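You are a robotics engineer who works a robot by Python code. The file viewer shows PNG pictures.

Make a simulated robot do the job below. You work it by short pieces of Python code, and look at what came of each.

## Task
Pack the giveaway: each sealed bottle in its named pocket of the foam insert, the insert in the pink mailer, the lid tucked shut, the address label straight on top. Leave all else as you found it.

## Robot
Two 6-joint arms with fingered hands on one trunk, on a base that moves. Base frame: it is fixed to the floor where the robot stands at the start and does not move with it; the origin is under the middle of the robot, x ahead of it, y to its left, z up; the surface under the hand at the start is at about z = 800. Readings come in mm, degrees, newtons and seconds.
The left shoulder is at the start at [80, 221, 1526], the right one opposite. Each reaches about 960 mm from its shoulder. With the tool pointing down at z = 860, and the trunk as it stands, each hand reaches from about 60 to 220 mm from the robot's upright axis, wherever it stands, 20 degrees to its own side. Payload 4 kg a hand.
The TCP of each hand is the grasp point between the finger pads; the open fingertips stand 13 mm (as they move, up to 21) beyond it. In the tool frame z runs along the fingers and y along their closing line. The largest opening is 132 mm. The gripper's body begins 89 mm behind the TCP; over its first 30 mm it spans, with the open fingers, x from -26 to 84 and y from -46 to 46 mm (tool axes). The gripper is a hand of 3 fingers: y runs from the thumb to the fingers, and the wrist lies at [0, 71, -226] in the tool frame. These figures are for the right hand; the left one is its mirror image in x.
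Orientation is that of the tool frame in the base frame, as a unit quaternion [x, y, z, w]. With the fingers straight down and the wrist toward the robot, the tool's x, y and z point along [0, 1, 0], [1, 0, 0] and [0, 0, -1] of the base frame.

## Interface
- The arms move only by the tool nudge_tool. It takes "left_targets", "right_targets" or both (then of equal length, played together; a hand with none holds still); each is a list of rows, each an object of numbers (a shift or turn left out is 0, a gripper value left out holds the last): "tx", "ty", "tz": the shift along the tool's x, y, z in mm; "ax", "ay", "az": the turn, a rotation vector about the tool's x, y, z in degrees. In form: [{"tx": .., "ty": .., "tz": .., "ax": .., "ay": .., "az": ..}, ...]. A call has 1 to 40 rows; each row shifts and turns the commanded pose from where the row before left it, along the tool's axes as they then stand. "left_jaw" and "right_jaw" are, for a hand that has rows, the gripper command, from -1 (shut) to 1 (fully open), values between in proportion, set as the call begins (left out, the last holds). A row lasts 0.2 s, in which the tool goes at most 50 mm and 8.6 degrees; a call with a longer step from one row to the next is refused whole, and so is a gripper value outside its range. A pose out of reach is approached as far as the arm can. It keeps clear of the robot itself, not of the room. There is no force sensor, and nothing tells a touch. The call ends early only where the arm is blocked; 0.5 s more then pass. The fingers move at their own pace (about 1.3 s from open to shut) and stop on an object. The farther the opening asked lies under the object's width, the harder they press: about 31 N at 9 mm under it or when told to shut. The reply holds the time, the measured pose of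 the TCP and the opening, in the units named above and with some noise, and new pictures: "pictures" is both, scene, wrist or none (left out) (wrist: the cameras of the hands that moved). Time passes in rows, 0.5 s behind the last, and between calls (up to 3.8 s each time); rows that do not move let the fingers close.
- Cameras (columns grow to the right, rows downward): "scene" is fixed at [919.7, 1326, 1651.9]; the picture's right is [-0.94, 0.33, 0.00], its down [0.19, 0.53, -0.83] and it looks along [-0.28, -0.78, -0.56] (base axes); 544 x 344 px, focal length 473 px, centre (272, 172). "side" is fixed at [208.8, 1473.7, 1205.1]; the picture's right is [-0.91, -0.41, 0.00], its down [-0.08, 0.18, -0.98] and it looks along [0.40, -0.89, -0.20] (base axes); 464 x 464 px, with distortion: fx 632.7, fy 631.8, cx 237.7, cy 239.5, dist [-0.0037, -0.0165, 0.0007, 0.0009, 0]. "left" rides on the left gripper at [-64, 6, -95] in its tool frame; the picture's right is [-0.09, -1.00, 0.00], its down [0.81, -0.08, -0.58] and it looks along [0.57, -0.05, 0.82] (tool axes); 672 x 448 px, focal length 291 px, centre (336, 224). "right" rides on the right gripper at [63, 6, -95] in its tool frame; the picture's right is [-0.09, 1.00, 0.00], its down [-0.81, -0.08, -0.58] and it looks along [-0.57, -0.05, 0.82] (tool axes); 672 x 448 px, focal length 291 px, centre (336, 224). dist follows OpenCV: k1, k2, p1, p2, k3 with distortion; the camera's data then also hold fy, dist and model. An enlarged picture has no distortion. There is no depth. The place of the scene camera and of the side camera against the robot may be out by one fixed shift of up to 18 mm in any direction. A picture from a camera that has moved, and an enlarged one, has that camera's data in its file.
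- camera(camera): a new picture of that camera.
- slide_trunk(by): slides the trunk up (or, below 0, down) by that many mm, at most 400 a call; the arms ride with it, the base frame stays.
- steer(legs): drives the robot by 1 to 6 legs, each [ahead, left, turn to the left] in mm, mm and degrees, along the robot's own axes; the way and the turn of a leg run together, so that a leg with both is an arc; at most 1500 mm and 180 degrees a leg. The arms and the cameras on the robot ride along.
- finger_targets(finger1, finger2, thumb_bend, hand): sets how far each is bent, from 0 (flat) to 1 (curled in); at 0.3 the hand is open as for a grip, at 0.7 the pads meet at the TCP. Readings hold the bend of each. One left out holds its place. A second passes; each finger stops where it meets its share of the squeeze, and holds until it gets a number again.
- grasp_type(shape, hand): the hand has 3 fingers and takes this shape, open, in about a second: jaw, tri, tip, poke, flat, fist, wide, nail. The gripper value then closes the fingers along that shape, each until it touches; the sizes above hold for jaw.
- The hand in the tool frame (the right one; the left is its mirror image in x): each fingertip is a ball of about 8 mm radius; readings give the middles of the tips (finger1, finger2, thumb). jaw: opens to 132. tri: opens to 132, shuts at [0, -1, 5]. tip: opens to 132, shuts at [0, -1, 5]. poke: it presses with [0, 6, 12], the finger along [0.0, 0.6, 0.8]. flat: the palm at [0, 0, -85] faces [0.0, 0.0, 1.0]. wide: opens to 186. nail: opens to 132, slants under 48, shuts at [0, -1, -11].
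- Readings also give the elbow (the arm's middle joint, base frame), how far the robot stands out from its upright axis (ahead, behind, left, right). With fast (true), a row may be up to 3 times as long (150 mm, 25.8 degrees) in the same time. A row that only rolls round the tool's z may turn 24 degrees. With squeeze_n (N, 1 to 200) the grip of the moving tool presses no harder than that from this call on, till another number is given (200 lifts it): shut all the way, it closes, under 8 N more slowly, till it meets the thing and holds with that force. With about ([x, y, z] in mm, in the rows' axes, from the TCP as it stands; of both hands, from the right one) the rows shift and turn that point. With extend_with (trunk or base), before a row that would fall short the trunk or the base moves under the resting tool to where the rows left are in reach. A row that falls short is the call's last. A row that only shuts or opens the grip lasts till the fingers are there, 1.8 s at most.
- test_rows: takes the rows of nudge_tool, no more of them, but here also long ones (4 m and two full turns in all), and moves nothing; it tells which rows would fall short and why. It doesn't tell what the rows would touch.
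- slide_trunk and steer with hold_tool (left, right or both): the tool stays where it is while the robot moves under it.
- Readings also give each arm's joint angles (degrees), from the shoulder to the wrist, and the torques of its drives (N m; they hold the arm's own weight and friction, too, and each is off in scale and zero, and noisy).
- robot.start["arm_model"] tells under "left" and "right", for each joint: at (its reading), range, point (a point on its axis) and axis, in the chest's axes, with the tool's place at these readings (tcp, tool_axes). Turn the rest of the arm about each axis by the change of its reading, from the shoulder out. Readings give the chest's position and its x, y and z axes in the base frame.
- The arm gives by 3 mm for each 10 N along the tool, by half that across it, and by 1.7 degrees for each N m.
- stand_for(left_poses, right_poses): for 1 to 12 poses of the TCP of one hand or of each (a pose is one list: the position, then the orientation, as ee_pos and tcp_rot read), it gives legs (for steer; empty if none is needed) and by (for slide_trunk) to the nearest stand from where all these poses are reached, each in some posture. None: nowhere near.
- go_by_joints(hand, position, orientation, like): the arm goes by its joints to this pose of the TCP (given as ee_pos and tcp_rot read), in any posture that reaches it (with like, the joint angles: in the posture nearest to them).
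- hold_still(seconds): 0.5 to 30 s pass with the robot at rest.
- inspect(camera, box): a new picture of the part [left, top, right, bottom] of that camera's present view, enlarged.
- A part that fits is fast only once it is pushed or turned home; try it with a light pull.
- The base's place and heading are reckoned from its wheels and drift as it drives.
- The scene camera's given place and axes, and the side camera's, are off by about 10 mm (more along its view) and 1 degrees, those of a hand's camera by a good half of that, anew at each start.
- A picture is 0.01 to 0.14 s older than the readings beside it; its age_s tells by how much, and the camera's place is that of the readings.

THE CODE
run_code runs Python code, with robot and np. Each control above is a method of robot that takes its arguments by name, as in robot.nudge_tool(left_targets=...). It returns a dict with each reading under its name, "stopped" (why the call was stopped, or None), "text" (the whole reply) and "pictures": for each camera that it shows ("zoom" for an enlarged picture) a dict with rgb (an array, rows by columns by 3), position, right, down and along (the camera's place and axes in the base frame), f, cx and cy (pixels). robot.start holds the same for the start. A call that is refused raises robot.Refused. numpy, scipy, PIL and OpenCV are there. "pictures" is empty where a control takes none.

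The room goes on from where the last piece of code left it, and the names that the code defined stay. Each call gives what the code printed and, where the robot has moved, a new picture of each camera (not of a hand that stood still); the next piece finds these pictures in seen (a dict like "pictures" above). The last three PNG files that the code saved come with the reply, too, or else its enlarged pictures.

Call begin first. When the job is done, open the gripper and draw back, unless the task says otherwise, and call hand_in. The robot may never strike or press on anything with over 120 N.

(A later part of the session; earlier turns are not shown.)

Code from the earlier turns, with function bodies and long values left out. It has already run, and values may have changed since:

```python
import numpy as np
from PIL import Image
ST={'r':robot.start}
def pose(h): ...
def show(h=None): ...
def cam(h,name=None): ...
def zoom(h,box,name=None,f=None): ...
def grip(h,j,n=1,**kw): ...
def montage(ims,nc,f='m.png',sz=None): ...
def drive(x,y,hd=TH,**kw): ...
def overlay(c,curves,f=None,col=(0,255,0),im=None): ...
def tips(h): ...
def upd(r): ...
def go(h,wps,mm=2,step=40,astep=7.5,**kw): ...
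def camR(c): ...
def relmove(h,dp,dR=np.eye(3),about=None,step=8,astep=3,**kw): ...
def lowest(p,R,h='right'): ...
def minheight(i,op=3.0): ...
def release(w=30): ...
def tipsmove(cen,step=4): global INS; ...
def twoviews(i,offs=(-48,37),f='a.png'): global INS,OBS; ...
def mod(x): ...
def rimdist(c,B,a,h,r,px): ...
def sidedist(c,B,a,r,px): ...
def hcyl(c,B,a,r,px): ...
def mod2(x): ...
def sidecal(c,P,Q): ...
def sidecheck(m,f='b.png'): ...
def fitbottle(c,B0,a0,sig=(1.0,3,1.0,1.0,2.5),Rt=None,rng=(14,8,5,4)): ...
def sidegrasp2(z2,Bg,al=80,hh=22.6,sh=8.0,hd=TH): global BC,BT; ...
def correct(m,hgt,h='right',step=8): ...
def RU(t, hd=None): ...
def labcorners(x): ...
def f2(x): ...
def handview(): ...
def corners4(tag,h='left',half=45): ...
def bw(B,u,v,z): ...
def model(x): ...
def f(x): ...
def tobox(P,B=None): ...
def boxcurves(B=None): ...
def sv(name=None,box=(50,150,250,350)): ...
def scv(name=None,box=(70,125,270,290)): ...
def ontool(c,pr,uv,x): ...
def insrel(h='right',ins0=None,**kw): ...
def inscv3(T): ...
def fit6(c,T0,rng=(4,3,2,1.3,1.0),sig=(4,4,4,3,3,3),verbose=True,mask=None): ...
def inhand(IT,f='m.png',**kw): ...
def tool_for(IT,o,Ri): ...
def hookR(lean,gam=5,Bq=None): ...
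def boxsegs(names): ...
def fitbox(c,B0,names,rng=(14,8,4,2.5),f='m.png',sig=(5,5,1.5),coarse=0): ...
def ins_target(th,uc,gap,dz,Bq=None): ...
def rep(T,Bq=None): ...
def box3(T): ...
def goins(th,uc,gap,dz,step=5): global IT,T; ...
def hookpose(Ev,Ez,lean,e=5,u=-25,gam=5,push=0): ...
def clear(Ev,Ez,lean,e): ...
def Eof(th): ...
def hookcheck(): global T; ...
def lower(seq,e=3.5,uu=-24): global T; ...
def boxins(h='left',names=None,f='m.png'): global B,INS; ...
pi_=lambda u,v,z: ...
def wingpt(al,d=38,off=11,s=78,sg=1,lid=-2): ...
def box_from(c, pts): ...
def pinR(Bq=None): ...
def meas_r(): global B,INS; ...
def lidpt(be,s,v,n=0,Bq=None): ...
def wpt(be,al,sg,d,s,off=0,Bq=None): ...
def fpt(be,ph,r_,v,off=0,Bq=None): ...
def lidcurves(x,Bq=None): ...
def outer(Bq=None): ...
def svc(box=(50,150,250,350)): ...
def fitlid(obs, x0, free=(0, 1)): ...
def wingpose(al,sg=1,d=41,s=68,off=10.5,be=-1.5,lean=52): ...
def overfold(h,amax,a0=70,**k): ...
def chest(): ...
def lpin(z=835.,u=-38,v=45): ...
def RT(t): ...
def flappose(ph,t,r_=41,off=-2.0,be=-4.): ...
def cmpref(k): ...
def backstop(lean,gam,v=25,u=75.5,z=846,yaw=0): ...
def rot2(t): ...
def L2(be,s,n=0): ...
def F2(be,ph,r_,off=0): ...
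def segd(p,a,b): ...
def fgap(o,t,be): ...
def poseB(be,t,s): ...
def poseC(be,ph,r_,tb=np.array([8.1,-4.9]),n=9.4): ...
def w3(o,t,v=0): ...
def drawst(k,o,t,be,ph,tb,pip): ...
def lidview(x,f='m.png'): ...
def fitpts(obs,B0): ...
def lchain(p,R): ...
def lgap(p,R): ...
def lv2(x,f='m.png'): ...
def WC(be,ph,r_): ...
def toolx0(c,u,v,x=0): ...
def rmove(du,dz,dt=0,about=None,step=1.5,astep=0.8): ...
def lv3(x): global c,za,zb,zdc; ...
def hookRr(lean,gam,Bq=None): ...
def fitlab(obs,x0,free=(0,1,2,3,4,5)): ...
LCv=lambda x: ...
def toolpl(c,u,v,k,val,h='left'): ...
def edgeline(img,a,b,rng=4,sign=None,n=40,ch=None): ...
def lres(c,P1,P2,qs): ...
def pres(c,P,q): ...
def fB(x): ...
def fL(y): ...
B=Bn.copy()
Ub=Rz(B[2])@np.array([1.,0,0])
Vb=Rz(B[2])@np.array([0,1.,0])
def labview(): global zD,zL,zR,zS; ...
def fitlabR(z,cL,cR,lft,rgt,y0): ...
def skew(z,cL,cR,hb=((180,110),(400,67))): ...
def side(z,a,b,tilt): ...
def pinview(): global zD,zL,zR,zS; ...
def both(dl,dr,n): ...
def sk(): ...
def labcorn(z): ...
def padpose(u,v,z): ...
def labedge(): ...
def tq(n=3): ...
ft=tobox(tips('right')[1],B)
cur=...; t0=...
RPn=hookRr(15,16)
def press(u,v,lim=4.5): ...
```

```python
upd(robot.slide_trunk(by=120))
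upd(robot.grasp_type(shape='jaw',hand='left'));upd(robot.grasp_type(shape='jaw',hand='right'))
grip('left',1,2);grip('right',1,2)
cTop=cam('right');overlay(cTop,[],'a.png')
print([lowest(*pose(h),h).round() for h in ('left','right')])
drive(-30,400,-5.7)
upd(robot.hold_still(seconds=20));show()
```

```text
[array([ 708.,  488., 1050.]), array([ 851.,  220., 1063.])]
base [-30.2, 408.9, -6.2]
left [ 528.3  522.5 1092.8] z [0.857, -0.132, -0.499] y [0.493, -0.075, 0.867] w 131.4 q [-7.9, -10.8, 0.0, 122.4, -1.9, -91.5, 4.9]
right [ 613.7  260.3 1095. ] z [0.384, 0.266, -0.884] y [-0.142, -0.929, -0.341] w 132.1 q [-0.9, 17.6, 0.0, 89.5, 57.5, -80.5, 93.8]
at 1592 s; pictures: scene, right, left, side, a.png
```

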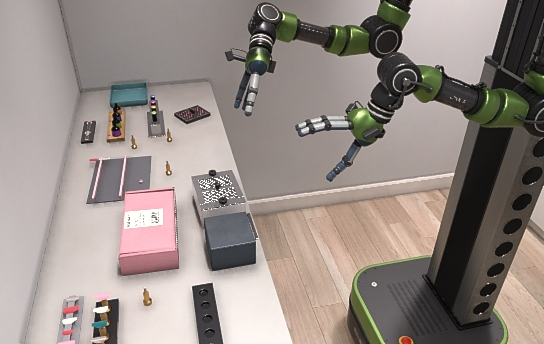

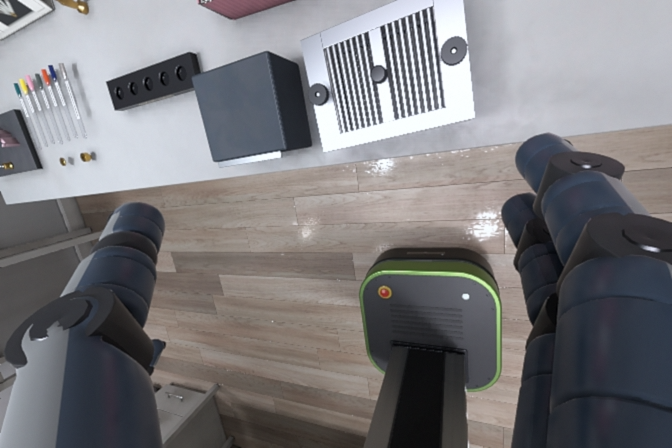

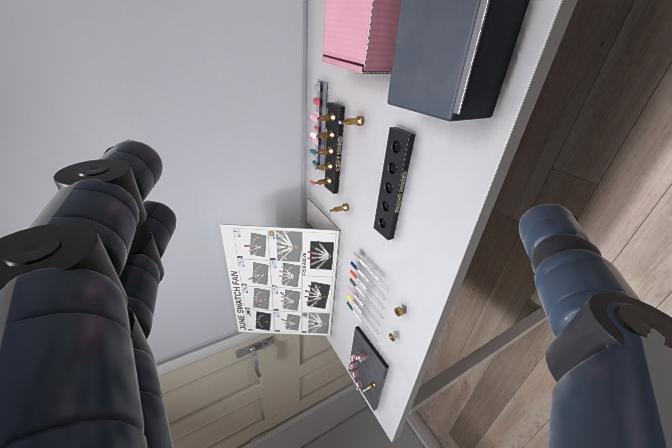

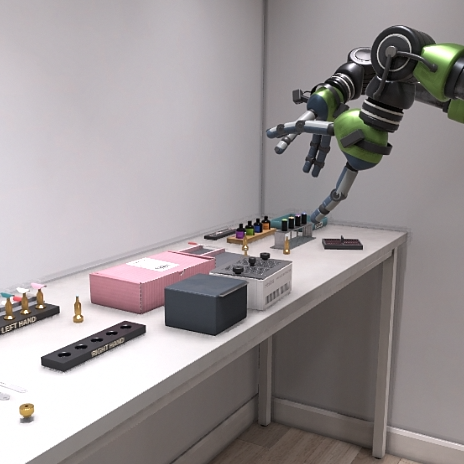

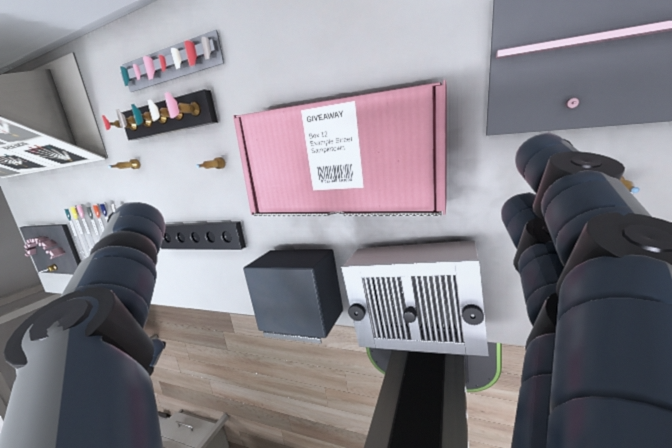

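```python
montage(list(cmpref('s1'))+list(cmpref('s2')),3,'a.png');montage(list(cmpref('d1'))+list(cmpref('d2')),3,'b.png')
s0=np.asarray(robot.start['pictures']['scene']['rgb']);s1=np.asarray(robot.camera(camera='scene')['pictures']['scene']['rgb'])
d0=np.asarray(robot.start['pictures']['side']['rgb']) if 'side' in robot.start['pictures'] else None
ims=[Image.fromarray(s0.astype(np.uint8)),Image.fromarray(s1.astype(np.uint8)),overlay(zoom('scene',[105,180,255,280]),[]),overlay(zoom('side',[80,215,250,345]),[])]
montage(ims,2,'m.png')
```

```text
at 1592 s; pictures: a.png, b.png, m.png
```

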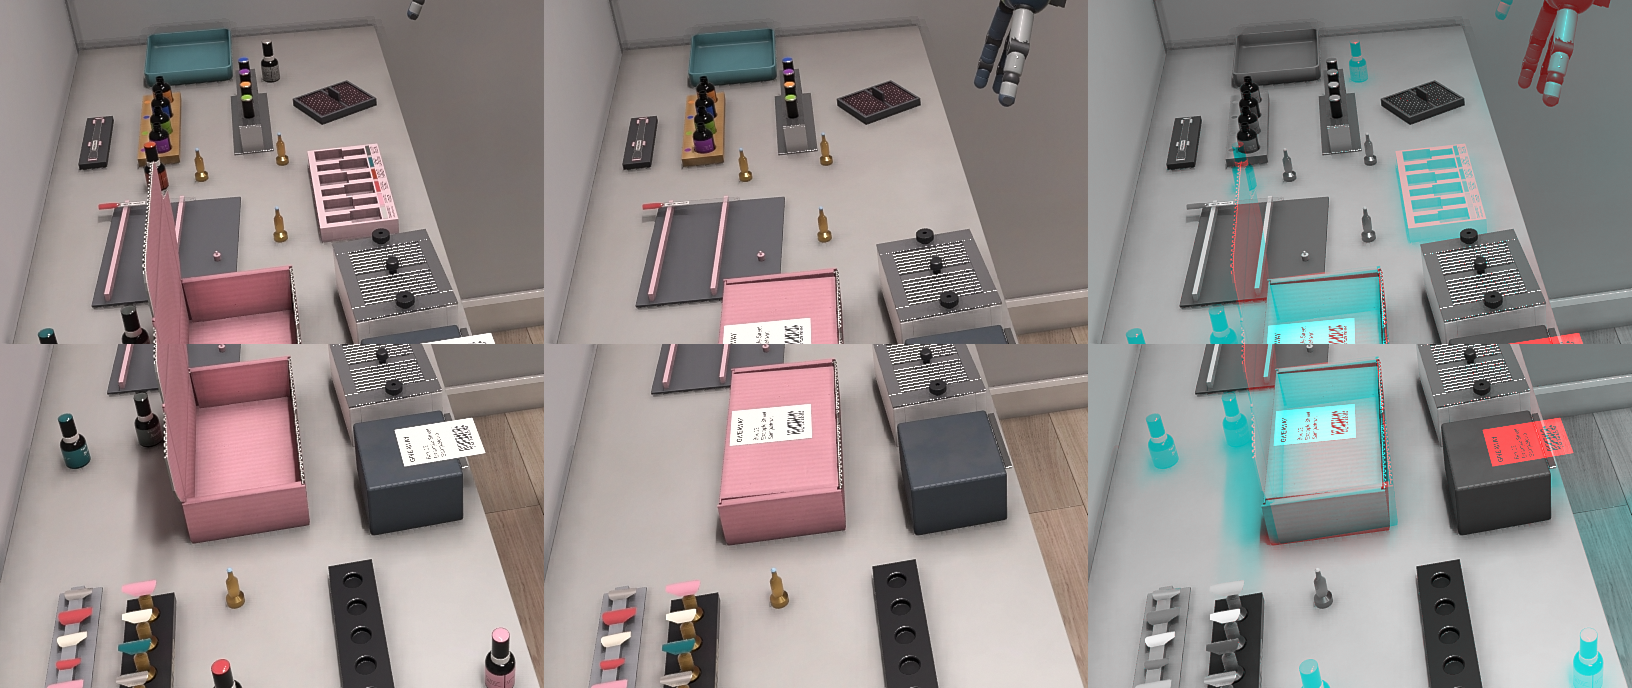

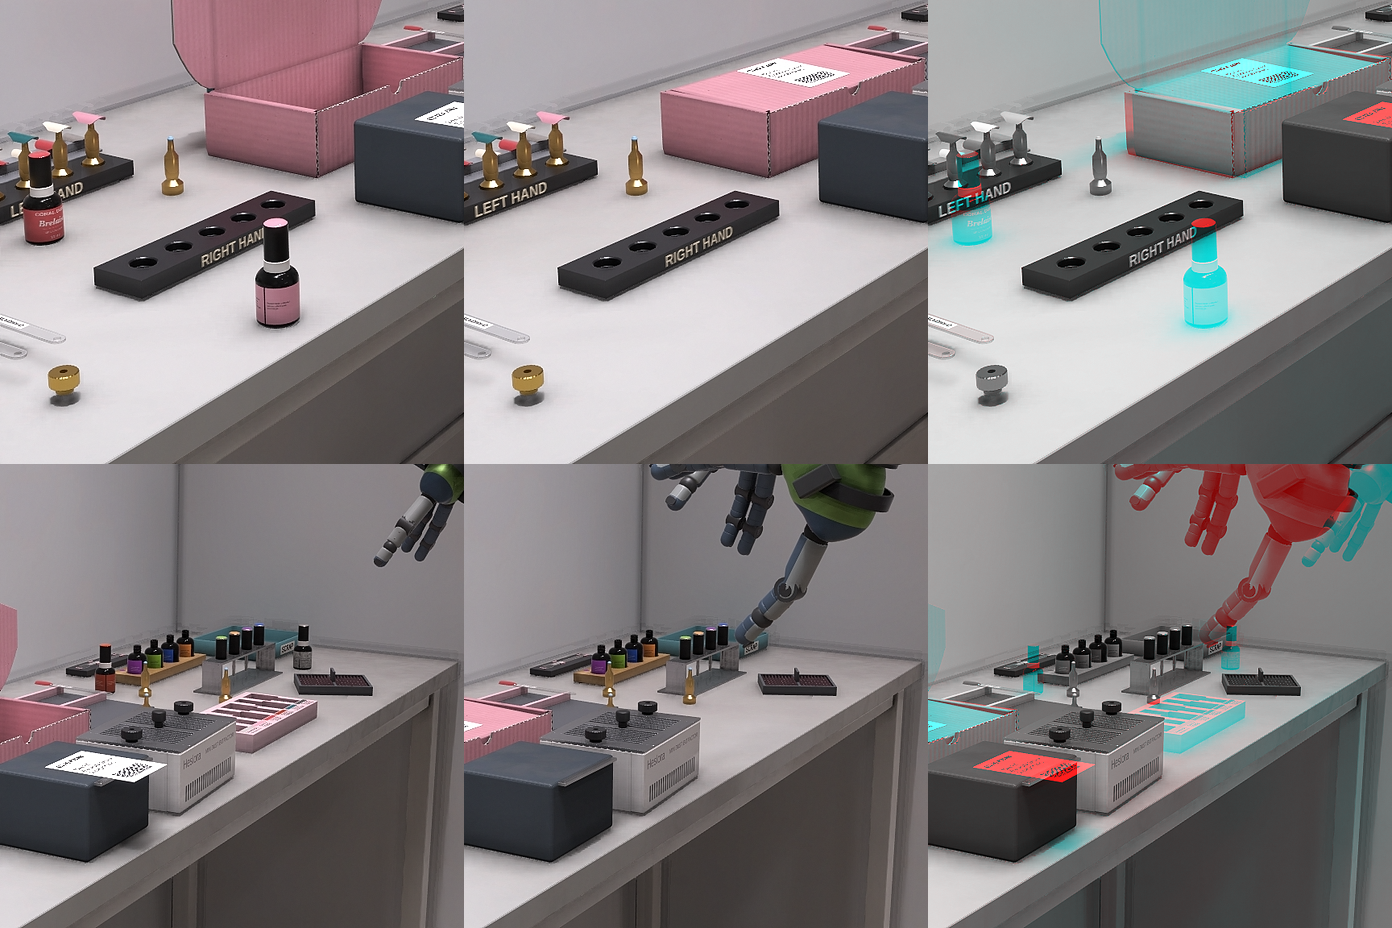

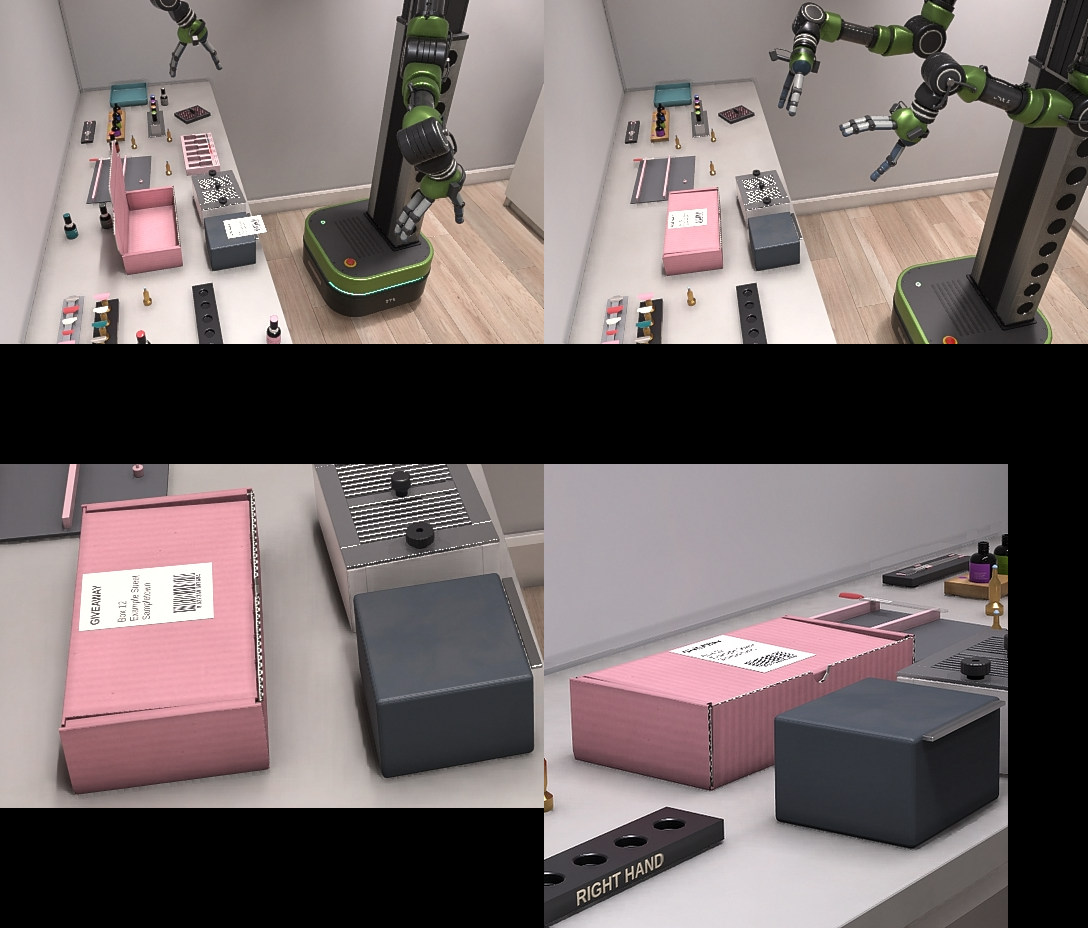

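Request:
hand_in()

```text
Handed in.
```

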